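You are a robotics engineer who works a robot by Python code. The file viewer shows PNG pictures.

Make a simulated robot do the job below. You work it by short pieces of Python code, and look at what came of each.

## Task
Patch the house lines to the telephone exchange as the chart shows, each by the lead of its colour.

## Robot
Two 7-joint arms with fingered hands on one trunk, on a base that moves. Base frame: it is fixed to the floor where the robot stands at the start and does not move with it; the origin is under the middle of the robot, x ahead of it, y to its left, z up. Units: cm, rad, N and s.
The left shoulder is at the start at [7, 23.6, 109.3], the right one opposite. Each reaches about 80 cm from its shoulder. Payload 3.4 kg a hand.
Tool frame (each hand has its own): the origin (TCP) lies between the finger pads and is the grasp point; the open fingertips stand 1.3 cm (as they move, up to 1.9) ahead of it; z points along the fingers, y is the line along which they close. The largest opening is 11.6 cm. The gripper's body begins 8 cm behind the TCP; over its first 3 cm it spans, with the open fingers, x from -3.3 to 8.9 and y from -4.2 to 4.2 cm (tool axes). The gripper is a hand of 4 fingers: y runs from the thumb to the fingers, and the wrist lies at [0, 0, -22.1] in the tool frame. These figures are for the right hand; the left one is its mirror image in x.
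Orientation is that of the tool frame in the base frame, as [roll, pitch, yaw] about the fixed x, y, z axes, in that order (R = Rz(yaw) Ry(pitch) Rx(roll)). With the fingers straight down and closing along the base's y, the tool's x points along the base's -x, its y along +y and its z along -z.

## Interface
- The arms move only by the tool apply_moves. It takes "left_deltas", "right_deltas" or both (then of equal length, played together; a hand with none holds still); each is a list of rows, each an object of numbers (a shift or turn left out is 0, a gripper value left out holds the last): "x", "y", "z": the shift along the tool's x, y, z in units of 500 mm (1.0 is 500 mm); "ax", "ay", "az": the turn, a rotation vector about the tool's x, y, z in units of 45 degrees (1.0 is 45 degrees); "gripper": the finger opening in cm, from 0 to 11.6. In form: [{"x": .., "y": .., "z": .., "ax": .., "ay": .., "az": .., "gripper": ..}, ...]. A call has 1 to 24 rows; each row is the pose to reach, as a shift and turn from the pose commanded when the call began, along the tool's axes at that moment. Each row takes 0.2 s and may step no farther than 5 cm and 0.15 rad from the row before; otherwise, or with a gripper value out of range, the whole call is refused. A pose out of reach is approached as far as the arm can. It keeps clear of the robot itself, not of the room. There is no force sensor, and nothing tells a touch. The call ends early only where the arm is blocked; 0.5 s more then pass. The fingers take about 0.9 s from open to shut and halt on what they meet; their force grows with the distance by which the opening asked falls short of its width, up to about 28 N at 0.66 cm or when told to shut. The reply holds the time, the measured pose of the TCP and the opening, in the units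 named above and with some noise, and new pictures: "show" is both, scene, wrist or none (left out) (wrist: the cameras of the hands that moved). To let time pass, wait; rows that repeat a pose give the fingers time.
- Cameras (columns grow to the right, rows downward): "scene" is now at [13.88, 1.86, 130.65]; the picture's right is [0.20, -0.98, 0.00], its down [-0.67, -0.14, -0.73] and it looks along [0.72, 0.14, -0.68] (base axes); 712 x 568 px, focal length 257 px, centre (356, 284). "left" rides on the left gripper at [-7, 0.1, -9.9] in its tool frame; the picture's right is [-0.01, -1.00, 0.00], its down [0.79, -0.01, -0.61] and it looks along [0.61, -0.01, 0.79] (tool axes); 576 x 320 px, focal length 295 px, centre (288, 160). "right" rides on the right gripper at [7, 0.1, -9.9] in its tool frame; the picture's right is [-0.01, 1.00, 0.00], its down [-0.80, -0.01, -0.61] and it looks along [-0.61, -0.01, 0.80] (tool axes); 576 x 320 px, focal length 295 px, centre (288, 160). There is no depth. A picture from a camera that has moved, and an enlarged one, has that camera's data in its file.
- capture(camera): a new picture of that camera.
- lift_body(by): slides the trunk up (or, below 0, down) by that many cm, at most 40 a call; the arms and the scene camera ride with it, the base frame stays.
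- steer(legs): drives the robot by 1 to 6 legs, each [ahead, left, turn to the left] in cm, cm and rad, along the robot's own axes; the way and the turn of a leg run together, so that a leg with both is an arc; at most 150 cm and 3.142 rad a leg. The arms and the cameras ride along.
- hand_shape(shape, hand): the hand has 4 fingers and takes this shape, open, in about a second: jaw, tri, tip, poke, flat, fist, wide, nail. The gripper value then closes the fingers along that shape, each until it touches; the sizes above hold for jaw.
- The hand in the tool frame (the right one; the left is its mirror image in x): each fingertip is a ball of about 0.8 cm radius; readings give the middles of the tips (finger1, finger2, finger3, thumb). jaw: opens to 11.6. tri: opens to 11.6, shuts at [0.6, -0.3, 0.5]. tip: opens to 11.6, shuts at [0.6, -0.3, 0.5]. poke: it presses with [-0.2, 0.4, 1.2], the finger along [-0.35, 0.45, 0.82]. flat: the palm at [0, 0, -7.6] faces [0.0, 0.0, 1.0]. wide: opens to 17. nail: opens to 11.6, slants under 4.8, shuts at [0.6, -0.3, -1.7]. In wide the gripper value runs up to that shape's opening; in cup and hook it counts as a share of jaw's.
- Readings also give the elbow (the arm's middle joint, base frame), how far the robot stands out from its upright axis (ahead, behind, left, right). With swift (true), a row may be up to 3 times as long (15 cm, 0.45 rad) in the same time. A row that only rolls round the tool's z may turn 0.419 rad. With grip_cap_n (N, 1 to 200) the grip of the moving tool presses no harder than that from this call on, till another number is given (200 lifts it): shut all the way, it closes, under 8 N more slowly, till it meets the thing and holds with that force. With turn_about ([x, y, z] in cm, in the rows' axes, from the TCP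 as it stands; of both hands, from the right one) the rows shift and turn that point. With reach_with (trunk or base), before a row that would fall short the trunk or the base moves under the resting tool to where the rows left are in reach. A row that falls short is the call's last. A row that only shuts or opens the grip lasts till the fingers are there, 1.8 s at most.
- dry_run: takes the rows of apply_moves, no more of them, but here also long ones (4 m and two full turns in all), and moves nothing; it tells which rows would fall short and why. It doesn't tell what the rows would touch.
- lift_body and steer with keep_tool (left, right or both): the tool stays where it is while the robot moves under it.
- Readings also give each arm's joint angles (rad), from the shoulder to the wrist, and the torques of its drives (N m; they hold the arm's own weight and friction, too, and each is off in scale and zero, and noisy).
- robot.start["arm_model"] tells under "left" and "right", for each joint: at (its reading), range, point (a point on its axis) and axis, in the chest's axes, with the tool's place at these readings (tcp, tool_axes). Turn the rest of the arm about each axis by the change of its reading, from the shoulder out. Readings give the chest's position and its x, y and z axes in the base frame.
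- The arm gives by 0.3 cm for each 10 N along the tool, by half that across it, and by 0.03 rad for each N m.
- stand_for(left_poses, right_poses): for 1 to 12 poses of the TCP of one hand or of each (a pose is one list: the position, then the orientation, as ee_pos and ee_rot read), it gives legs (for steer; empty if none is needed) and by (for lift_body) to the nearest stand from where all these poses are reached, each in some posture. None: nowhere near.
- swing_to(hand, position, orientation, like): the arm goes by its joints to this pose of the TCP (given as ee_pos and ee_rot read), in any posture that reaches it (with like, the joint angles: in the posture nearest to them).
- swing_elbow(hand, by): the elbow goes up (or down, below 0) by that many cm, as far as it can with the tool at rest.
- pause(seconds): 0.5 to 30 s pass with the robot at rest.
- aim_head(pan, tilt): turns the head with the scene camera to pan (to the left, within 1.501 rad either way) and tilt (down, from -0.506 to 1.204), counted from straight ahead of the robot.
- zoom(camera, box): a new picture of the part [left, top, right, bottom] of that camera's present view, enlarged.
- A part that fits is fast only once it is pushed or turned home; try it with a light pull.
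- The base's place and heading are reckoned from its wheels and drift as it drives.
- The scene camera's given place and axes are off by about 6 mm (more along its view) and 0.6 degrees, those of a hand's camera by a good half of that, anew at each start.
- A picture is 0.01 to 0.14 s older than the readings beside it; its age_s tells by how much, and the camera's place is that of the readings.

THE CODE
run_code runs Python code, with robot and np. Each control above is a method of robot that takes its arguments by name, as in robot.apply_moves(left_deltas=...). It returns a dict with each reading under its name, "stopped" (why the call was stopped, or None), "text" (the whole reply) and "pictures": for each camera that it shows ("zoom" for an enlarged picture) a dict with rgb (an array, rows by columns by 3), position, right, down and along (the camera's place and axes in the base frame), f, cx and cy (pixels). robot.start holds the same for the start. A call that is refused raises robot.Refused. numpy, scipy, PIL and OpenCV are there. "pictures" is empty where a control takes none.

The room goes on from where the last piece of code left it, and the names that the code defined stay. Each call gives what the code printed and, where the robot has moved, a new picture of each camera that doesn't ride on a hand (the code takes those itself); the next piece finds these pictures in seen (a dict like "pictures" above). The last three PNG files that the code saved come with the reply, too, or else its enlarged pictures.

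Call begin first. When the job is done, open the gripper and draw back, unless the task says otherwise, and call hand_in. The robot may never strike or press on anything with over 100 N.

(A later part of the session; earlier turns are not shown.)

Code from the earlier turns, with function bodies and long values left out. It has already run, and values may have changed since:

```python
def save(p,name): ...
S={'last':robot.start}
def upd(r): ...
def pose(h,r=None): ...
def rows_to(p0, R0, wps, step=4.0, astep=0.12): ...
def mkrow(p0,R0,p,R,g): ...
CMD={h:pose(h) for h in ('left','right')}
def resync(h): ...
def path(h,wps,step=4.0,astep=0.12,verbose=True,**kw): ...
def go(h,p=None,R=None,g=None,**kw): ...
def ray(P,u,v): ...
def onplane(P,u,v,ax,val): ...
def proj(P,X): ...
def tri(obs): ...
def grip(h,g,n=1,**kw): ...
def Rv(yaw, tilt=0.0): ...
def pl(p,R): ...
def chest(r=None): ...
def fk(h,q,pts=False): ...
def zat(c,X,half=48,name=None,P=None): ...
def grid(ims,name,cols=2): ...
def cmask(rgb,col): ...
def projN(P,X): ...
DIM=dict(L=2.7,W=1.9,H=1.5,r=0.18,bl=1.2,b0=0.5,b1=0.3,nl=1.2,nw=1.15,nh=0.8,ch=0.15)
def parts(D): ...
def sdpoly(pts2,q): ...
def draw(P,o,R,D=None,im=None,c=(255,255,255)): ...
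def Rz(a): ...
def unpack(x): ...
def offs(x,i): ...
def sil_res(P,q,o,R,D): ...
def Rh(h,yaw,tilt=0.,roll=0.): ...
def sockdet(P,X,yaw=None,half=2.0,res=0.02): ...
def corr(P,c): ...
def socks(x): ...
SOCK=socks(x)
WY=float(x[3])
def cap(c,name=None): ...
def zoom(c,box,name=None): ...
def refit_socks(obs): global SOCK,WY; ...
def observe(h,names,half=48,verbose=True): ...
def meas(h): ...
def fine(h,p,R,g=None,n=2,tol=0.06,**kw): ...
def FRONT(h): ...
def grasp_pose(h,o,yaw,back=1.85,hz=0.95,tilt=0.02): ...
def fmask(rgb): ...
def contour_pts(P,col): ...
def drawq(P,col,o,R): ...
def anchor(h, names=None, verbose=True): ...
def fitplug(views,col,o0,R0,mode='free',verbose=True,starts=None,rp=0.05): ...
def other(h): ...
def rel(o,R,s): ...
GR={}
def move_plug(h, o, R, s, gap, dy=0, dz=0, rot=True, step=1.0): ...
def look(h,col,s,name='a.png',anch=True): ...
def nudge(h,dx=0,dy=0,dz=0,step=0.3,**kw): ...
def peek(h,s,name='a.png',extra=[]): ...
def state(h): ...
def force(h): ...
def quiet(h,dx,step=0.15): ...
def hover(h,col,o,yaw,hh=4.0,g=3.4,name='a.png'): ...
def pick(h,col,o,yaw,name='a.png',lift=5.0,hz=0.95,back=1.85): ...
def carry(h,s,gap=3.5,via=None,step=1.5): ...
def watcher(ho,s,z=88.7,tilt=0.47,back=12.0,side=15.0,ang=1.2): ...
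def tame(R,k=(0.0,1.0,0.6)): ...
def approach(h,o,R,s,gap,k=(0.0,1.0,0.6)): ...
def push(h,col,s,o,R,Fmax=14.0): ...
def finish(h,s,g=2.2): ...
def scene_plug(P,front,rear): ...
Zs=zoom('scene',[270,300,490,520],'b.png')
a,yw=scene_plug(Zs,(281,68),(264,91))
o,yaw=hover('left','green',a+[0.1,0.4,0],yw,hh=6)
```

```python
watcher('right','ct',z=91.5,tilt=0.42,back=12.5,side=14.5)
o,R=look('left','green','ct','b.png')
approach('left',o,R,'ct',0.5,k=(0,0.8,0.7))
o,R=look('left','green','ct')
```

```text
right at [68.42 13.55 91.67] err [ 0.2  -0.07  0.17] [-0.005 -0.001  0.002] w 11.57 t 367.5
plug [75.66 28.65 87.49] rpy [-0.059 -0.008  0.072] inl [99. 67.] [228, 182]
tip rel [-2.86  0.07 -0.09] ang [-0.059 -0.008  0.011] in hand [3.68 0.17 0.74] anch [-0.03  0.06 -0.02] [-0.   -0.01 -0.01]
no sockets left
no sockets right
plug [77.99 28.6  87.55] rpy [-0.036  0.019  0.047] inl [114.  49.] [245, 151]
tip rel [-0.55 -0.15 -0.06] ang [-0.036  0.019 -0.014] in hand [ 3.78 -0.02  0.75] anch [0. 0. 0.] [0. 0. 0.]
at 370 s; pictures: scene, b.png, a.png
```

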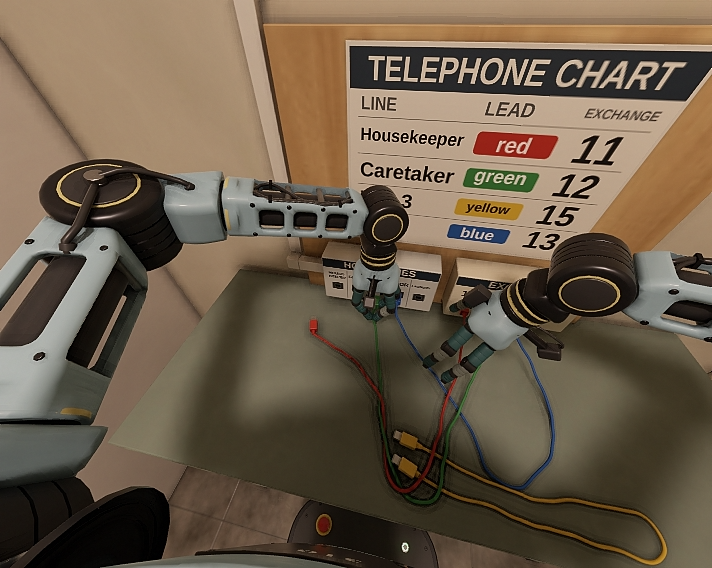

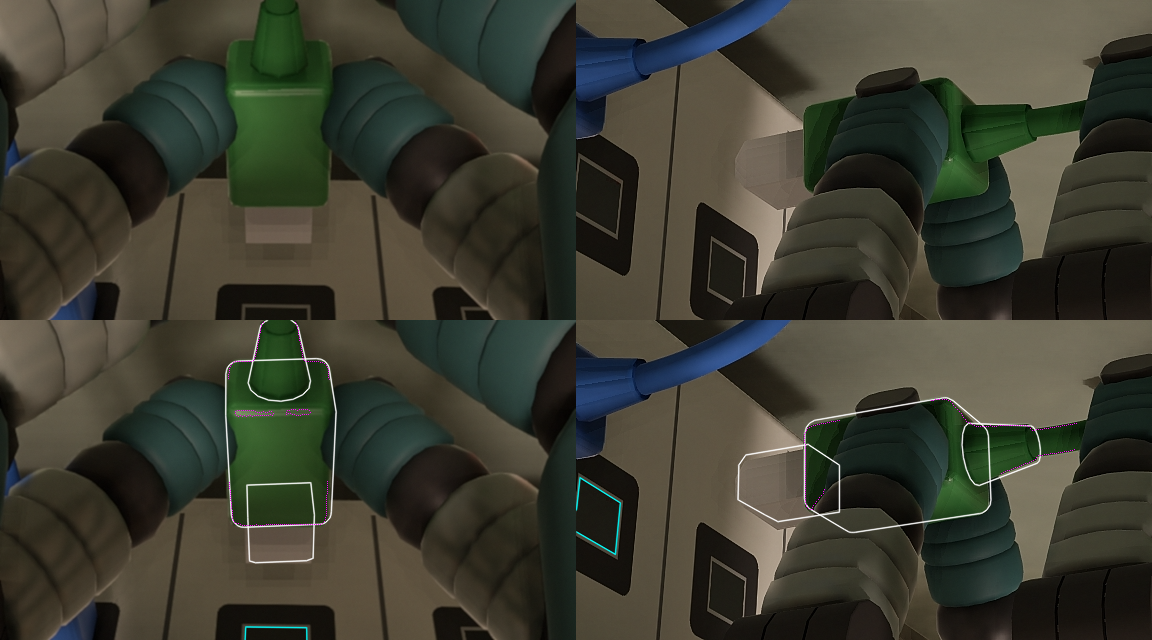

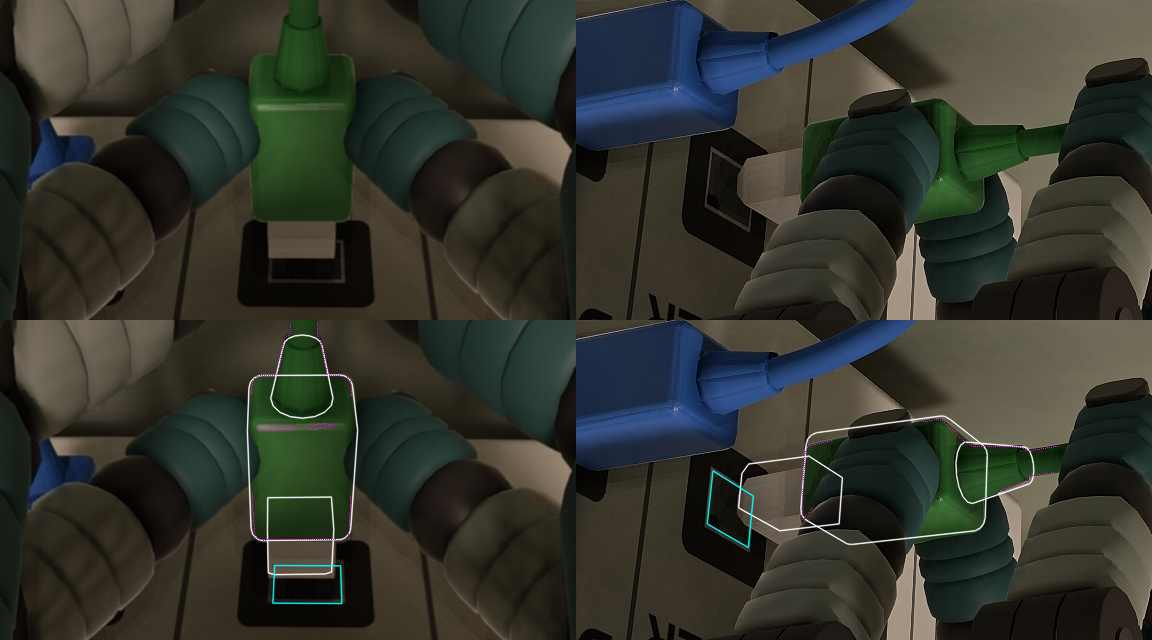

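```python
def asif(s,t):
    R=Rz(WY); return SOCK[s]+R@np.array(t)-R[:,0]*DIM['nl'],R
o,R=push('left','green','ct',*asif('ct',[-0.52,-0.08,0.06]))
```

```text
0.2 [0.3 0.3 1.5] | 0.55 [ 2.7 -0.3  0.6] | 0.9 [ 4.8 -0.   0.1] | 1.25 [ 8.4 -0.4 -0.4] | 1.4 [10.6 -0.5 -0.4] | 1.55 [ 8.5 -0.3  0.2] | 1.7 [ 9.7 -0.8 -1. ] | 1.85 [13.4 -0.6  0.3] | 2.0 [17.7 -1.8  1.5] | 
no sockets left
no sockets right
plug [79.81 28.82 87.57] rpy [0.007 0.049 0.063] inl [118.  43.] [223, 97]
tip rel [ 1.29 -0.03 -0.09] ang [0.007 0.049 0.002] in hand [3.57 0.08 0.7 ] anch [0. 0. 0.] [0. 0. 0.]
at 378 s; pictures: scene, a.png
```

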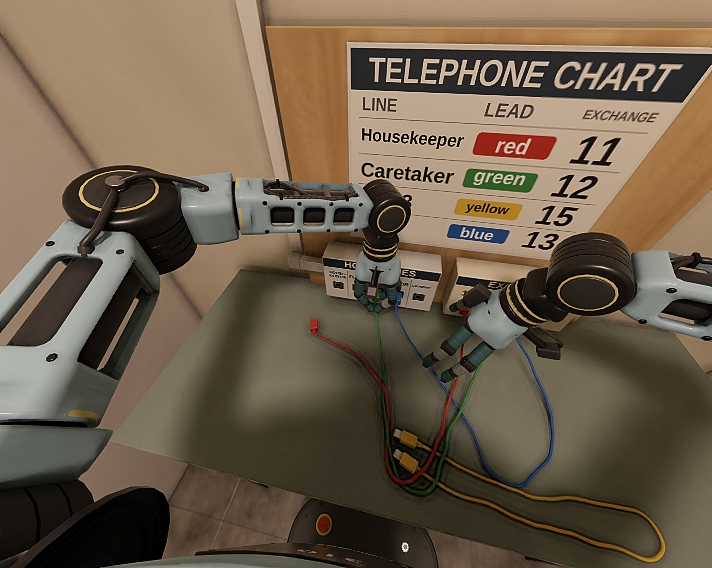

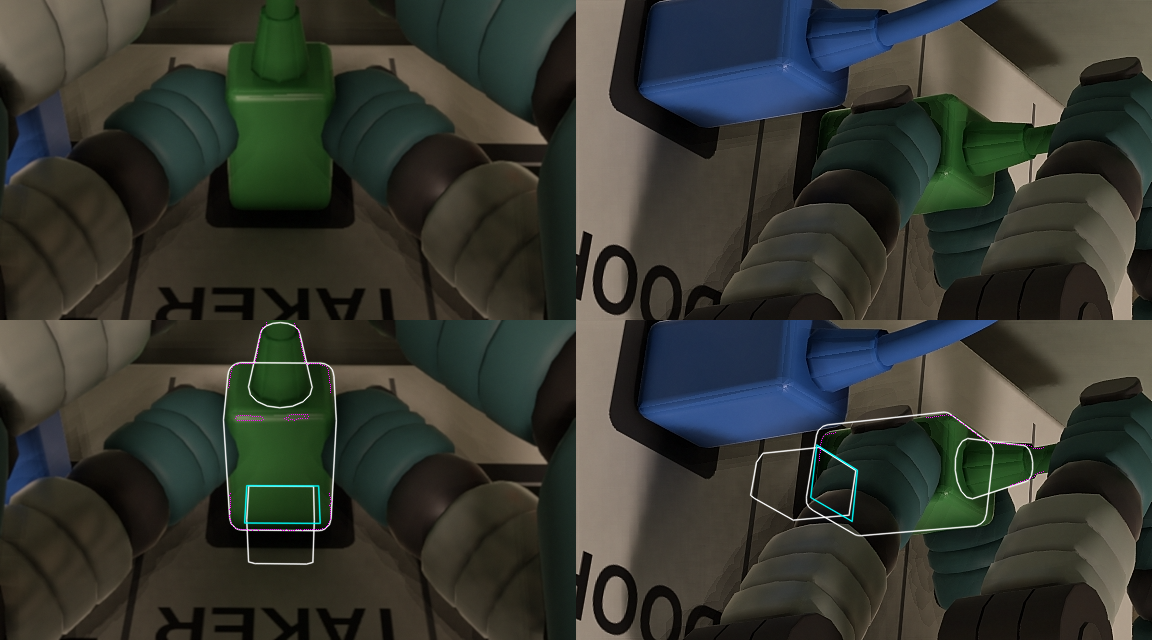

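```python
finish('left','ct')
go('left',[62,56,98],Rh('left',0.0))
Ps=cap('scene'); Zs=zoom('scene',[270,280,390,380],'b.png')
```

```text
[ 8.6 -1.7  0.8] [ 4.3 -0.1  1.3] [ 2.1 -0.9  2.1] [-1.4 -0.3  1.6] [-5.  -0.1  1.6] | reseat [11.6 -0.9  1.1] [-1.1 -0.8 -0.8]
2.19 [[-1.88, 1.92, 0.51], [1.83, 1.91, 0.46], [1.88, -1.83, 0.53], [-1.9, -2.02, 0.47]]
left at [71.48 28.47 93.59] err [ 0.15  0.1  -0.18] [-0.003 -0.005 -0.003] w 2.18 t 387.8
left at [62.46 56.11 97.92] err [ 0.46  0.11 -0.08] [-0.01  -0.007  0.002] w 2.13 t 390.0
at 390 s; pictures: scene, a.png, b.png
```

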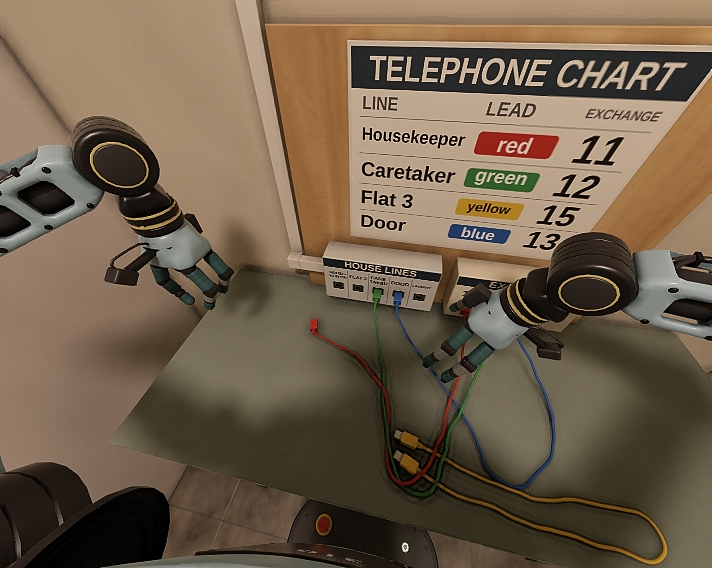

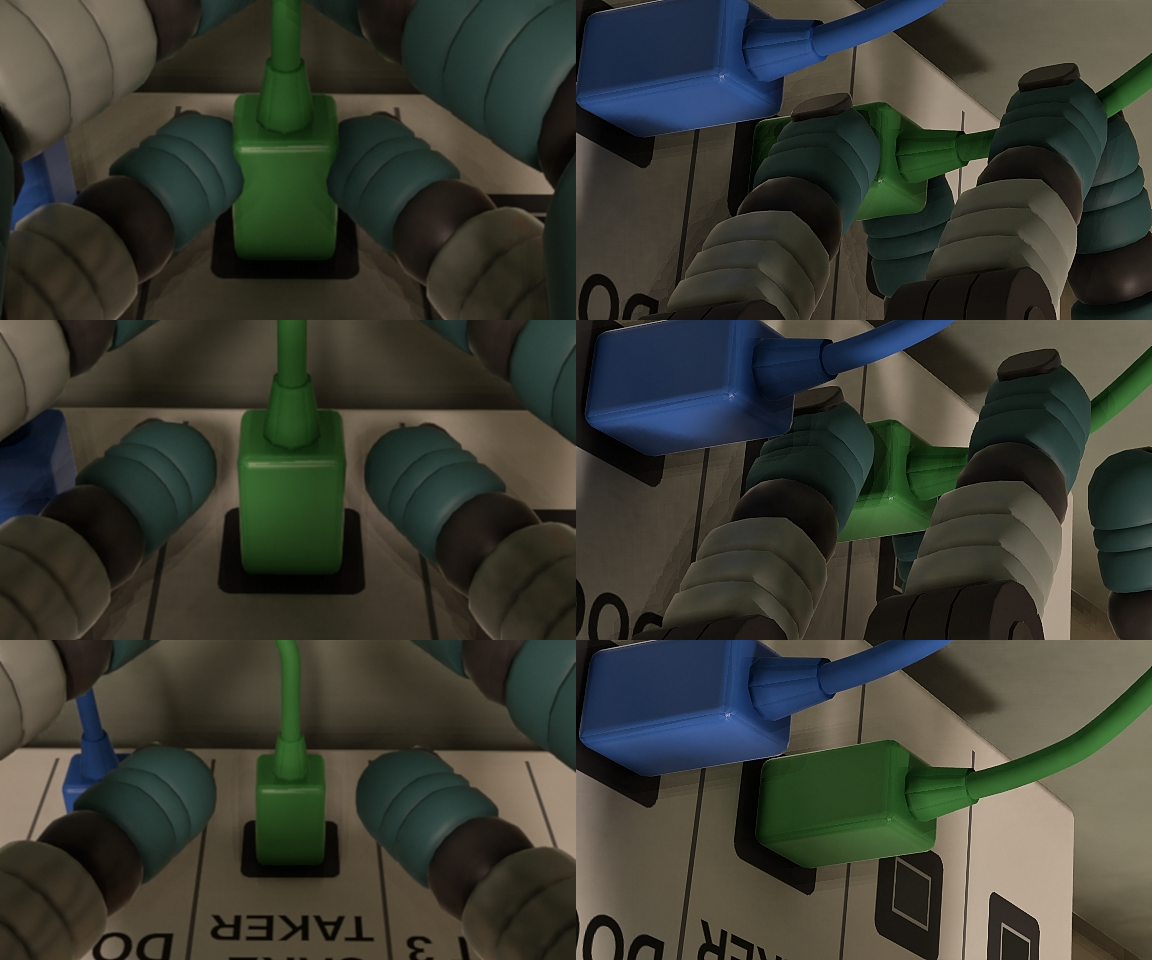

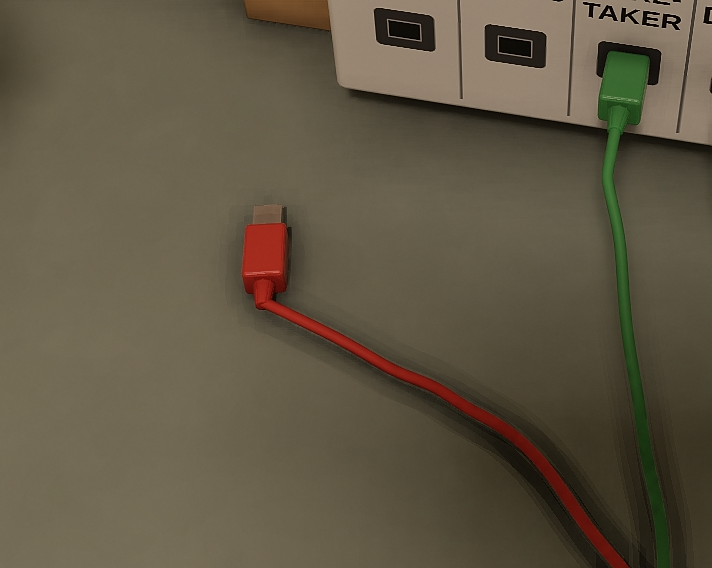

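```python
a,yw=scene_plug(Zs,(267,229),(264,284)); print(a,yw)
o,yaw=hover('left','red',a+[0.1,0.4,0],yw,hh=5,g=7.5)
```

```text
[72.58174424 41.81317178 80.85      ] 0.3336832045912986
left at [69.21 41.01 86.4 ] err [ 0.08  0.03 -0.06] [-0.002 -0.003  0.   ] w 7.56 t 392.5
plug [72.7  42.29 80.85] rpy [0.    0.    0.324] inl [162.] [328]
[1.869, 0.871, -1.936, 1.99, 1.674, -1.367, -0.227]
at 393 s; pictures: scene, a.png
```

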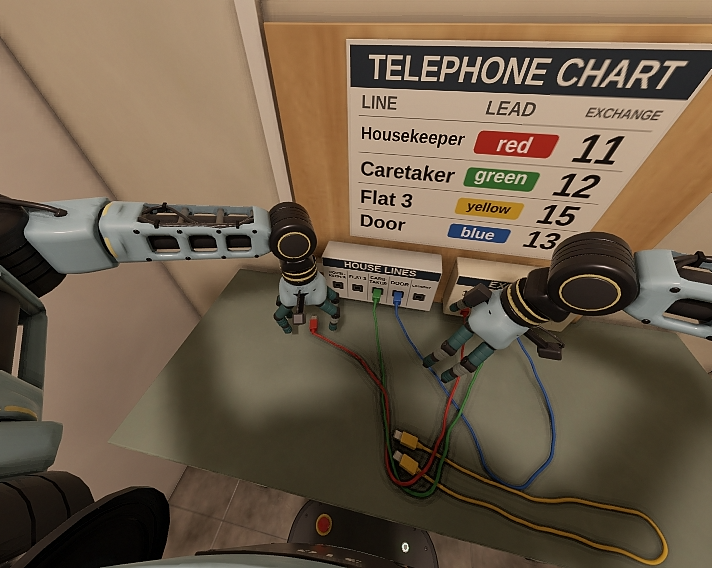

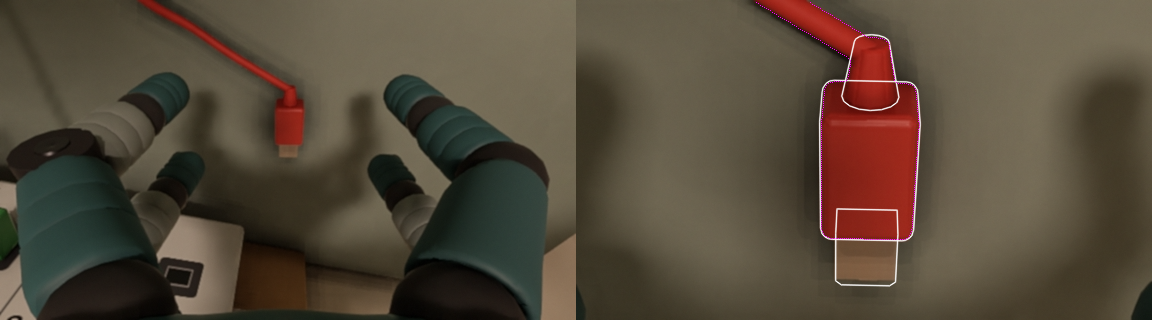

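```python
c=o-1.75*Rz(yaw)[:,0]; yw2=yaw+0.3; o2=c+1.75*Rz(yw2)[:,0]
p,R=grasp_pose('left',o2,yw2,back=1.75)
go('left',p+[0,0,3],R,g=5.2,step=1.0)
errs=[]
for dz in (2.2,1.6,1.0):
    go('left',p+[0,0,dz],R,step=1.0,verbose=False); errs.append(pose('left')[0]-CMD['left'][0])
e=np.mean(errs,0); print(e.round(2))
Z0=zoom('left',[168,30,408,230])
go('left',p-e,R,step=0.4)
Z1=zoom('left',[168,30,408,230])
grid([Z0,Z1],'a.png')
```

```text
left at [69.69 40.72 84.24] err [ 0.2   0.1  -0.22] [ 0.    -0.003 -0.   ] w 5.06 t 394.2
[0.13 0.07 0.01]
left at [69.5  40.52 81.46] err [ 0.13 -0.02  0.01] [ 0.    -0.003 -0.   ] w 5.07 t 397.4
at 397 s; pictures: scene, a.png
```

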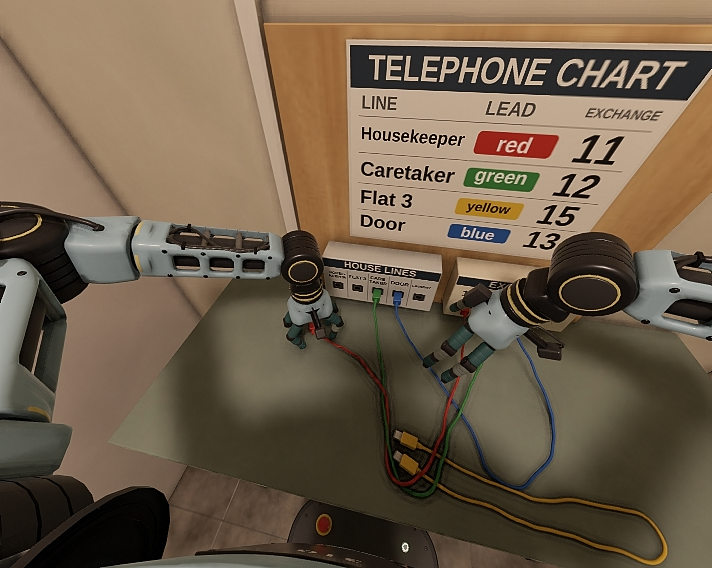

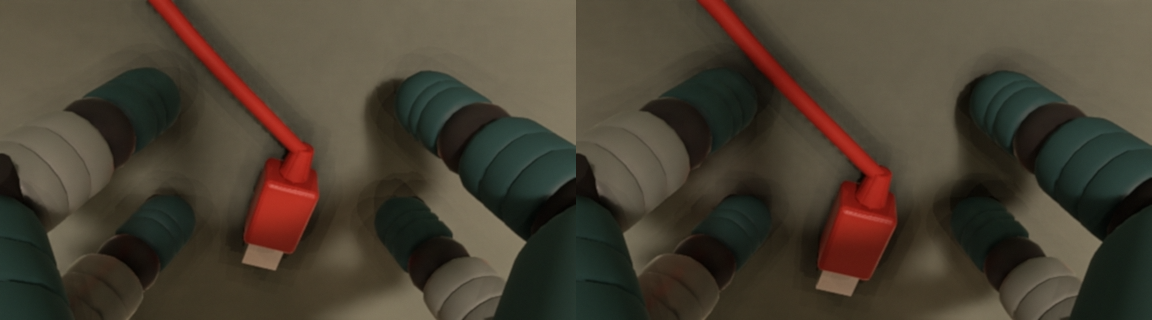

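```python
ims=[]
for g in (4.2,3.2,2.4):
    r=grip('left',g,1,grip_cap_n=5); print(r['left_gripper_width'],r['left_fingertips']); ims.append(zoom('left',[168,30,408,230]))
grid(ims,'a.png')
```

```text
4.04 [[-1.89, 2.78, 0.42], [1.97, 2.67, 0.36], [1.91, -2.51, 0.44], [-1.85, -2.83, 0.37]]
3.09 [[-1.94, 2.33, 0.51], [1.94, 2.42, 0.46], [1.95, -2.36, 0.48], [-1.82, -2.35, 0.48]]
2.27 [[-1.94, 1.87, 0.43], [1.89, 1.72, 0.39], [1.89, -1.77, 0.47], [-1.92, -1.89, 0.47]]
at 400 s; pictures: scene, a.png
```

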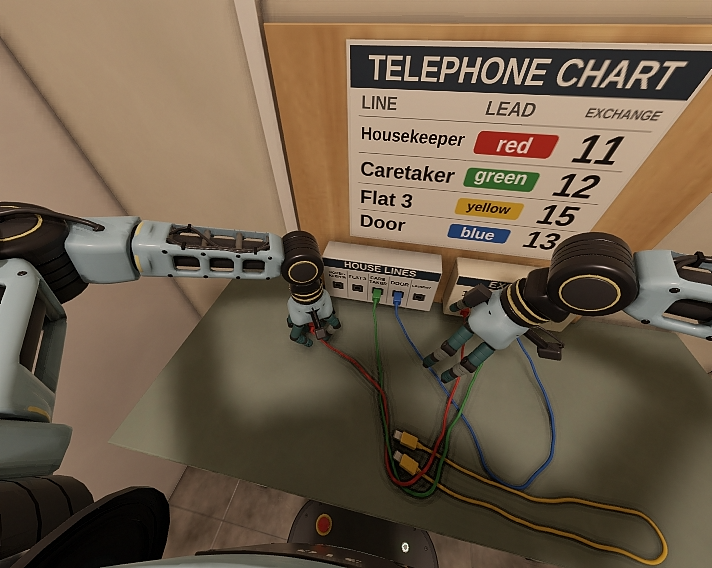

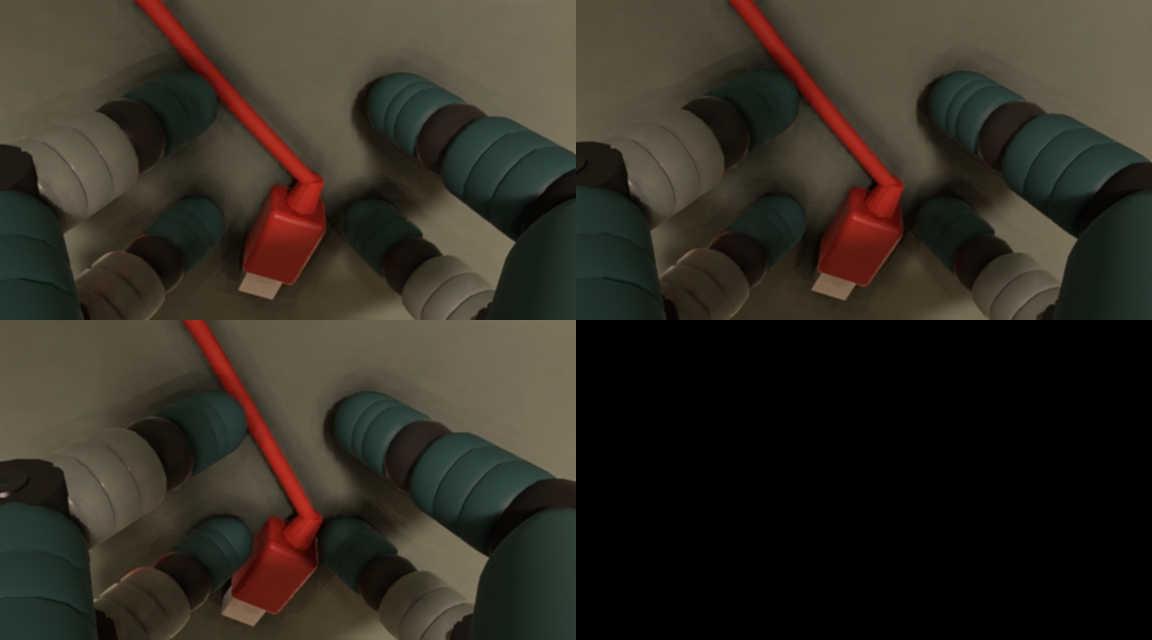

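```python
r=grip('left',5.0,1,grip_cap_n=200)
go('left',CMD['left'][0]+[0,0,3.5],step=0.8)
o,yaw=hover('left','red',o+[0.3,0.1,0],yaw-0.15,hh=4,g=3.0)
```

```text
left at [69.47 40.68 84.86] err [ 0.1   0.14 -0.09] [-0.001 -0.005 -0.   ] w 4.92 t 402.6
left at [69.54 41.82 85.3 ] err [ 0.24  0.08 -0.16] [-0.003 -0.     0.002] w 2.9 t 403.9
plug [73.38 42.13 80.85] rpy [0.    0.    0.119] inl [244.] [354]
[1.852, 0.89, -1.946, 1.983, 1.653, -1.347, -0.405]
at 404 s; pictures: scene, a.png
```

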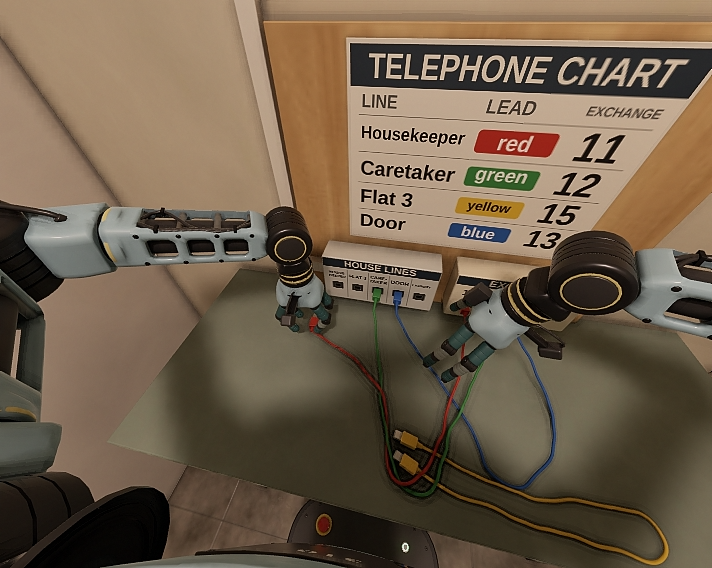

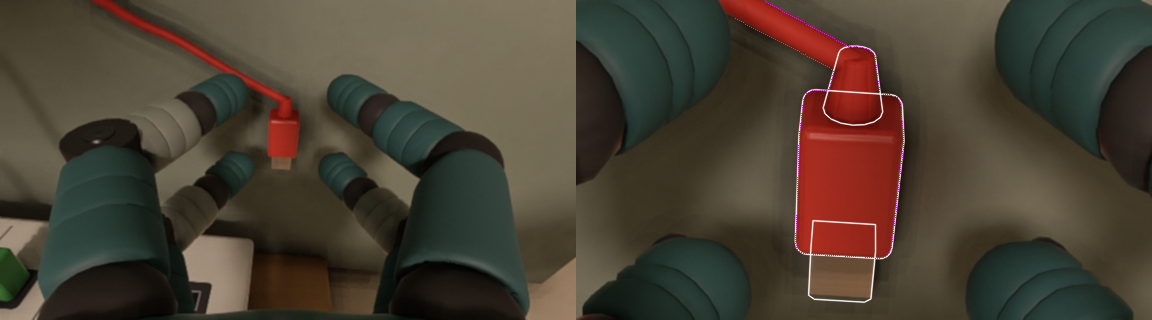

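```python
p,R=grasp_pose('left',o,yaw,back=1.92,tilt=0.0,hz=0.95)
go('left',p+[0,0,2.6],R,g=2.3,step=1.0)
errs=[]
for dz in (2.2,1.7):
    go('left',p+[0,0,dz],R,step=1.0,verbose=False); errs.append(pose('left')[0]-CMD['left'][0])
e=np.mean(errs+[np.array([0.15,0.08,-0.05])],0); print(e.round(2))
go('left',p-e+[0,0,1.3],R,step=0.4)
Z0=zoom('left',[168,30,408,230])
grid([Z0],'a.png',1)
```

```text
left at [69.75 41.84 83.98] err [ 0.16  0.17 -0.12] [-0.005  0.    -0.   ] w 2.21 t 405.4
[ 0.2   0.11 -0.1 ]
left at [69.53 41.57 82.84] err [ 0.14  0.01 -0.06] [-0.005  0.     0.002] w 2.3 t 407.1
at 407 s; pictures: scene, a.png
```

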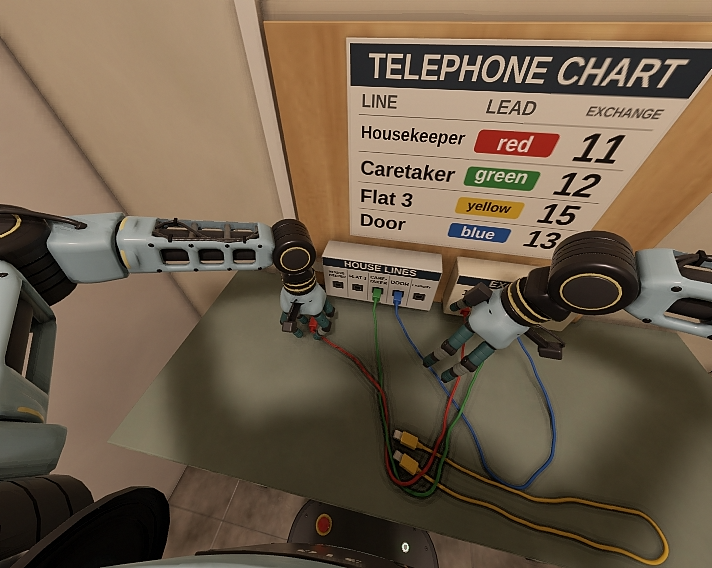

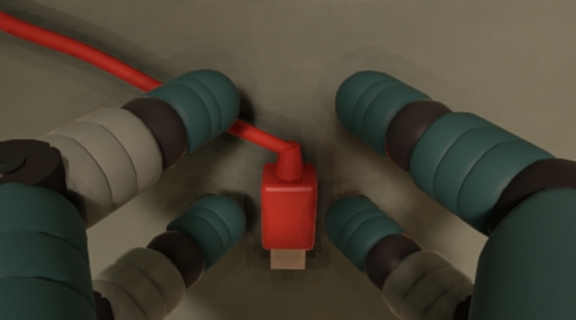

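```python
go('left',p-e+[0,0.04,-0.03],R,step=0.3)
Z0=zoom('left',[168,30,408,230])
r=grip('left',0.0,1,grip_cap_n=8); r=grip('left',0.0,3,grip_cap_n=200); print(r['left_gripper_width'],r['left_fingertips'])
Z1=zoom('left',[168,30,408,230])
GR['left']=(R.T@(o-p),R.T@Rz(yaw))
go('left',CMD['left'][0]+[0,0,2.5],step=0.6)
Z2=zoom('left',[168,30,408,230])
grid([Z0,Z1,Z2],'a.png')
```

```text
left at [69.36 41.76 81.47] err [-0.03  0.16 -0.1 ] [-0.005  0.    -0.   ] w 2.3 t 408.7
0.14 [[-1.89, 0.72, 0.38], [1.93, 1.4, 0.47], [1.9, -1.32, 0.36], [-1.86, -0.25, 0.32]]
left at [69.55 41.74 83.82] err [ 0.16  0.14 -0.25] [-0.005  0.    -0.   ] w 0.14 t 412.7
at 413 s; pictures: scene, a.png
```

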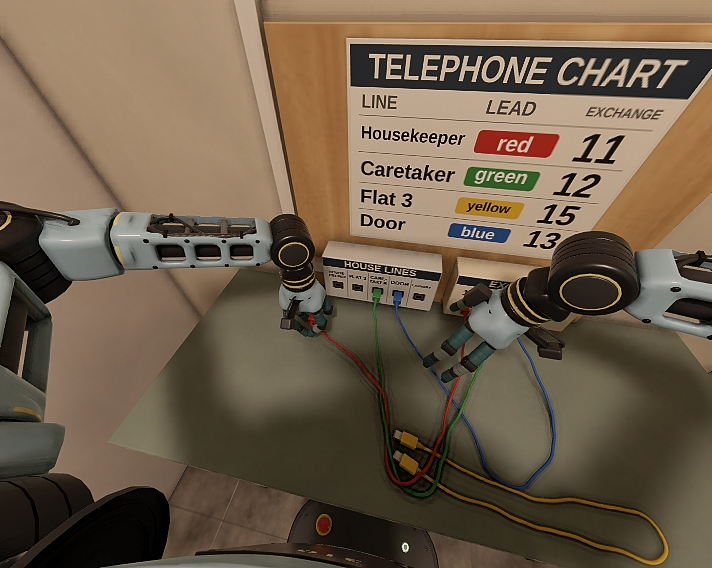

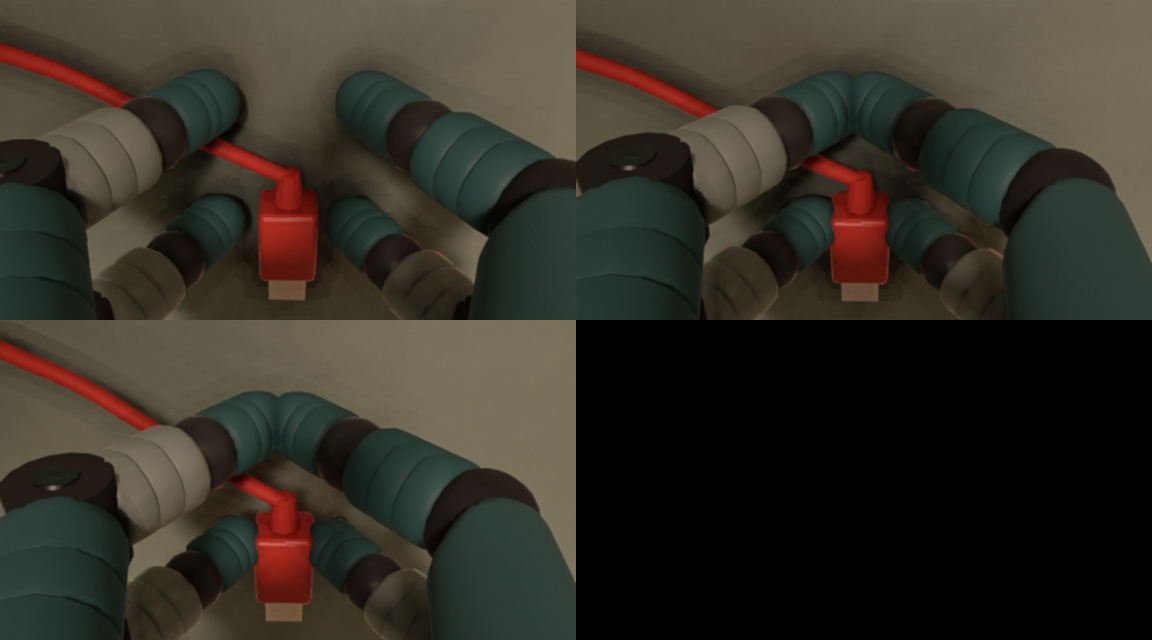

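```python
carry('left','hk',gap=3.0,step=0.8,via=[(CMD['left'][0]+[0,-0.5,3],CMD['left'][1],None)])
watcher('right','hk',z=91.5,tilt=0.42,back=12.5,side=14.5)
o,R=look('left','red','hk')
```

```text
left at [71.28 37.63 88.07] err [ 0.12  0.09 -0.17] [-0.003  0.003 -0.   ] w 0.14 t 415.3
[1.878, 0.721, -1.892, 1.857, 1.761, -1.398, -0.496]
right at [67.99 22.9  91.54] err [0.33 0.09 0.04] [-0.004 -0.     0.003] w 11.57 t 417.1
plug [75.16 37.72 87.55] rpy [-0.002  0.044  0.064] inl [132.  90.] [210, 264]
tip rel [-2.82 -0.06 -0.09] ang [-0.002  0.044  0.003] in hand [3.88 0.19 0.53] anch [-0.07 -0.07  0.02] [-0.05  0.03 -0.21]
at 418 s; pictures: scene, a.png
```

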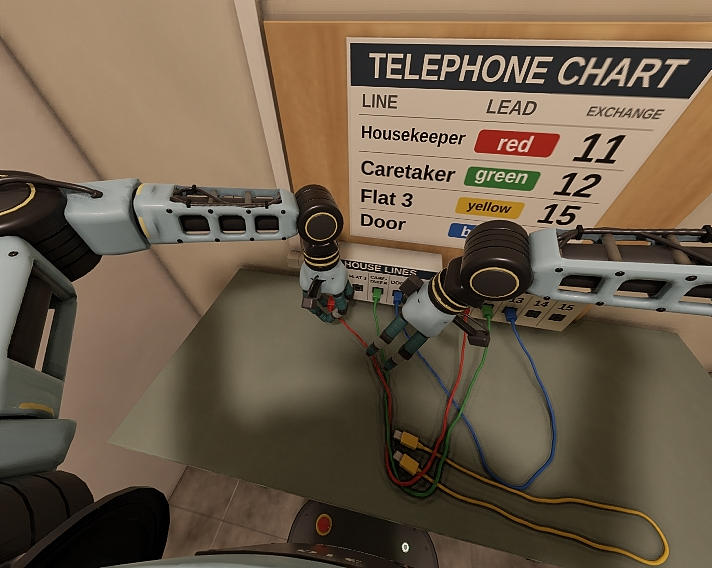

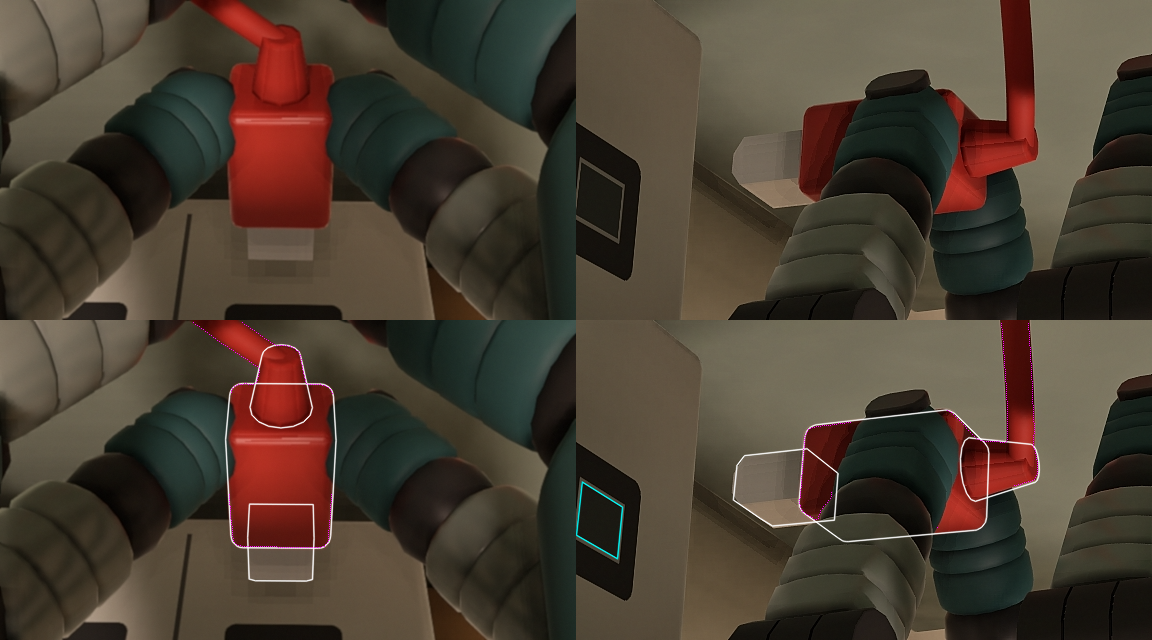

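```python
approach('left',o,R,'hk',0.5,k=(0,0.9,0.7))
o,R=look('left','red','hk')
```

```text
no sockets left
plug [77.51 37.95 87.58] rpy [ 0.006 -0.003  0.073] inl [109.  98.] [189, 248]
tip rel [-0.46  0.04 -0.01] ang [ 0.006 -0.003  0.012] in hand [4.   0.1  0.57] anch [0. 0. 0.] [-0.05  0.03 -0.21]
at 419 s; pictures: scene, a.png
```

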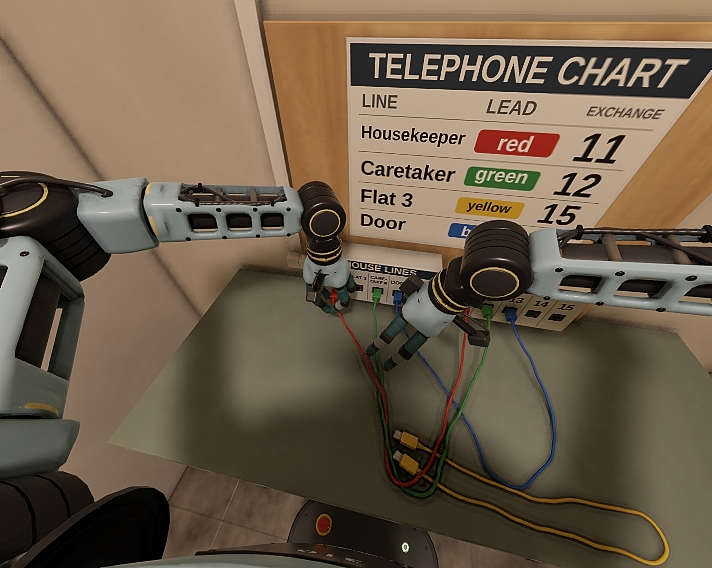

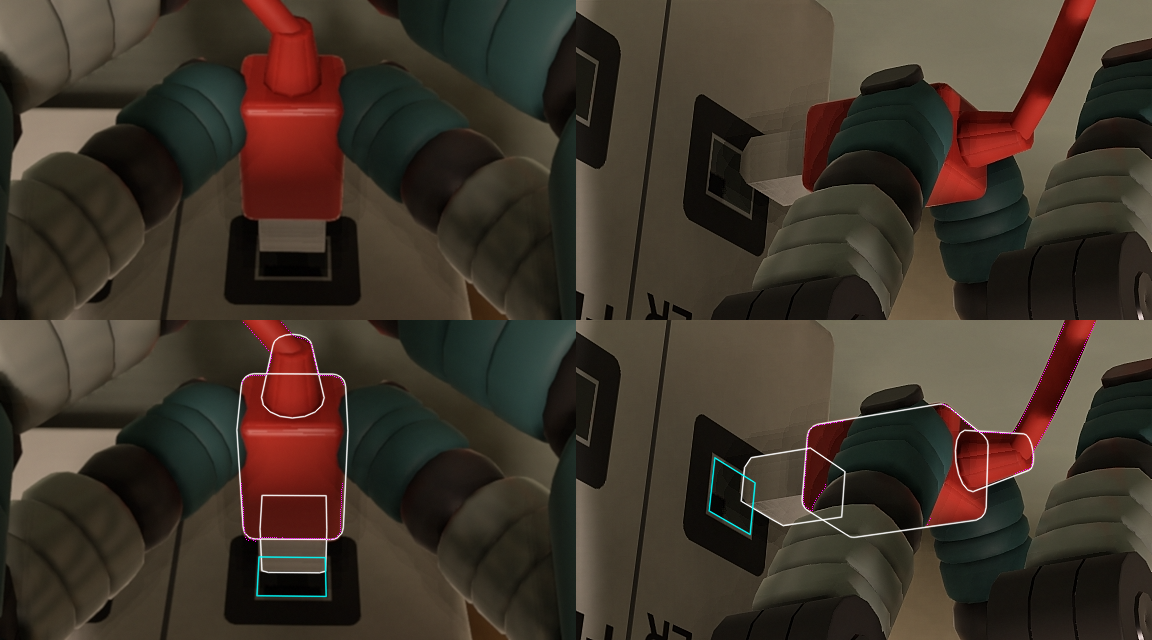

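```python
o,R=push('left','red','hk',*asif('hk',[-0.47,0.01,-0.01]))
```

```text
0.2 [ 0.4  0.5 -0.5] | 0.55 [2.9 1.  0. ] | 0.9 [ 4.5  0.8 -0.4] | 1.25 [ 8.7  0.3 -0.9] | 1.4 [10.1  0.1 -0.1] | 1.55 [ 8.8 -0.3 -0.5] | 1.7 [8.5 0.7 0.1] | 1.85 [11.   0.5  0.3] | 2.0 [14.3 -0.1  0.6] | 
no sockets left
plug [79.34 38.1  87.51] rpy [-0.004  0.026  0.051] inl [93. 65.] [160, 209]
tip rel [ 1.38  0.05 -0.11] ang [-0.004  0.026 -0.009] in hand [3.85 0.24 0.81] anch [0. 0. 0.] [ 0.04  0.04 -0.08]
at 427 s; pictures: scene, a.png
```

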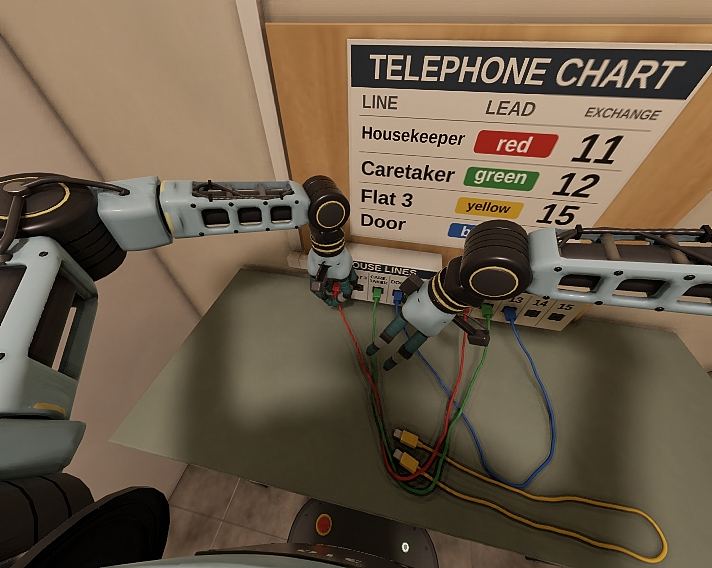

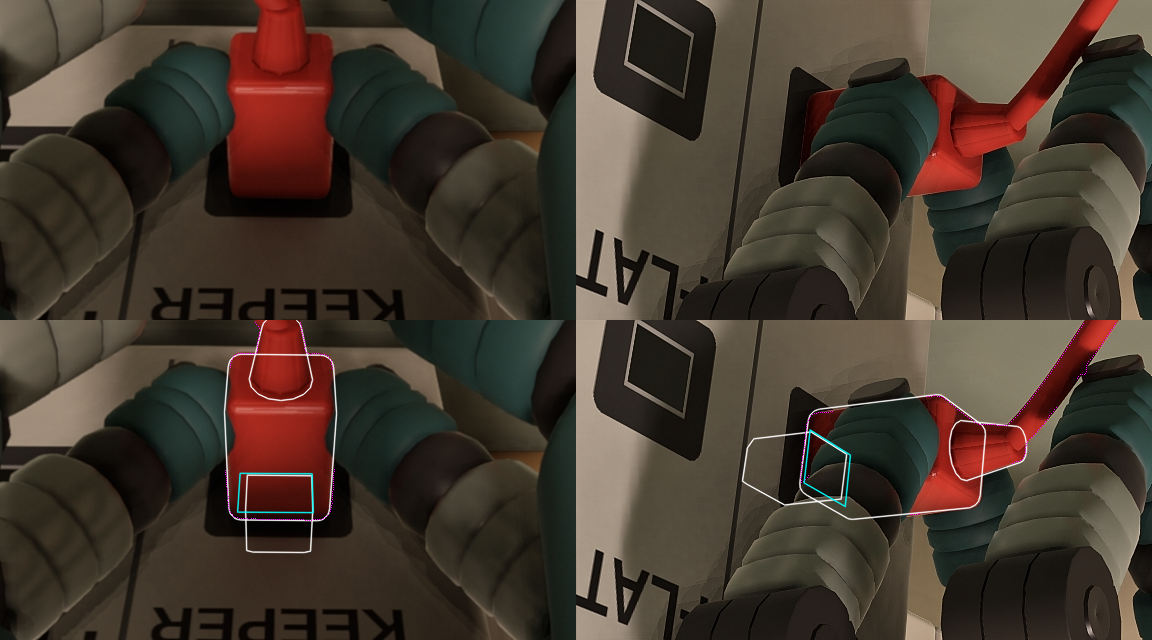

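```python
finish('left','hk')
go('left',[62,56,98],Rh('left',0.0),g=11.6)
go('right',[64,-20,99],Rh('right',0.3),g=11.6)
Ps=cap('scene'); Zs=zoom('scene',[350,380,560,548],'b.png')
```

```text
[ 9.  -0.1 -1.1] [ 6.   0.3 -1. ] [2.6 0.8 1.1] [-4.   1.  -0.5] | reseat [9.3 1.1 0.1] [2.8 0.1 1.6]
2.17 [[-1.89, 1.81, 0.52], [1.96, 1.98, 0.52], [1.92, -2.02, 0.53], [-1.94, -1.89, 0.51]]
left at [70.82 37.56 93.66] err [ 0.1  -0.02  0.03] [-0.002 -0.002  0.001] w 2.14 t 436.0
left at [62.03 56.08 97.86] err [ 0.03  0.08 -0.14] [-0.007 -0.002 -0.   ] w 11.54 t 437.8
right at [ 64.09 -19.93  99.06] err [0.09 0.07 0.06] [ 0.001 -0.001  0.004] w 11.57 t 441.0
at 441 s; pictures: scene, a.png, b.png
```

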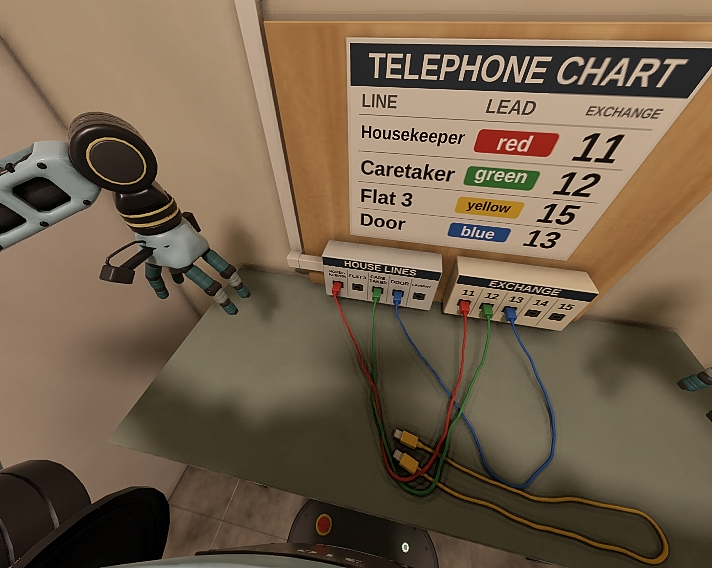

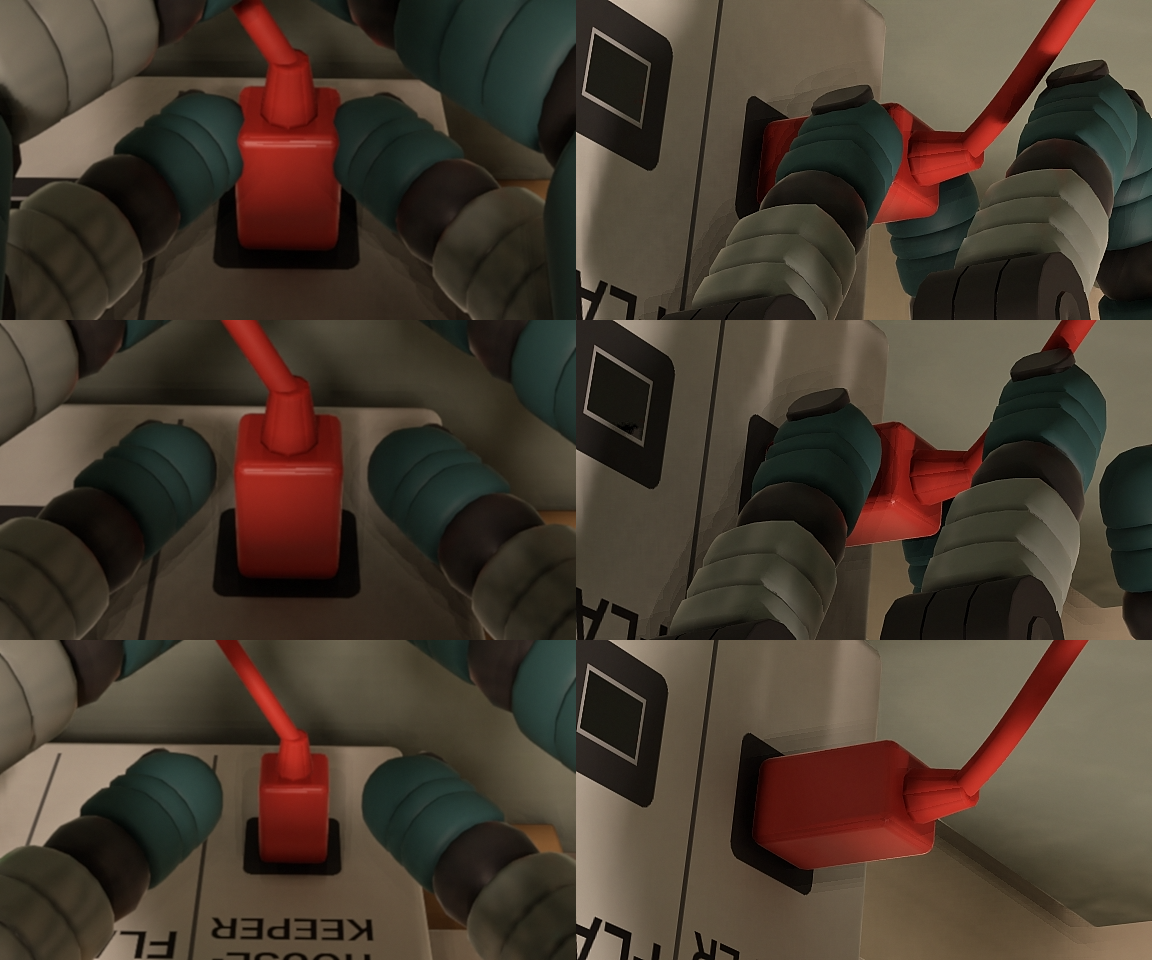

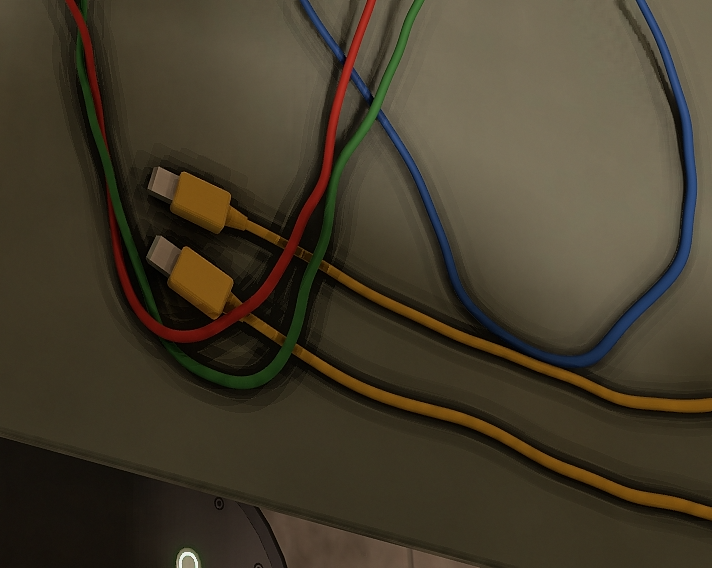

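```python
go('right',[52,2,89],Rh('right',1.5,0.45))
meas('right'); Pa=cap('right'); Za=zat('right',[51,16,81],half=130,P=Pa)
go('right',[52,8,90],Rh('right',1.5,0.0))
meas('right'); Pb=cap('right'); Zb=zat('right',[51,16,81],half=150,P=Pb)
grid([Pa,Za,Pb,Zb],'a.png'); print(S['last']['right_joint angles'])
```

```text
STOP/ERR None time_s: 442.7
left_ee_pos: [62.02, 56.06, 97.91]
left_ee_rot: [3.139, 0.0, 0.0]
left_gripper_width: 11.54
left_shape: jaw
left_fingertips: [[-1.85, 6.58, 0.45], [1.95, 6.66, 0.41], [1.86, -6.56, 0.46], [-1.92, -6.59, 0.52]]
left_joint angles: [2.201, 1.419, -1.859, 2.098, 1.824, -1.812, -0.939]
left_joint torques: [5.97, -4.35, 5.27, -1.1, 0.0, 0.05, -0.02]
left_elbow: [36.71, 71.13, 112.33]
right
right at [57.67 -7.92 93.96] err [ 5.67 -9.92  4.96] [-0.173  0.136 -0.533] w 11.57 t 442.7
STOP/ERR None time_s: 443.7
left_ee_pos: [62.02, 56.06, 97.89]
left_ee_rot: [3.139, 0.002, 0.0]
left_gripper_width: 11.54
left_shape: jaw
left_fingertips: [[-1.85, 6.58, 0.45], [1.95, 6.66, 0.41], [1.86, -6.56, 0.46], [-1.92, -6.59, 0.52]]
left_joint angles: [2.199, 1.419, -1.859, 2.098, 1.824, -1.812, -0.939]
left_joint torques: [6.4, -4.23, 5.22, -0.91, 0.02, -0.04, -0.03]
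left_elbow: [36.71, 71.13, 112.33]
r
right at [57.73 -7.72 93.75] err [  5.73 -15.72   3.75] [ 0.256 -0.014 -0.539] w 11.57 t 443.7
[2.206, 1.892, -1.857, 2.506, 1.845, -1.689, -1.766]
at 444 s; pictures: scene, a.png
```

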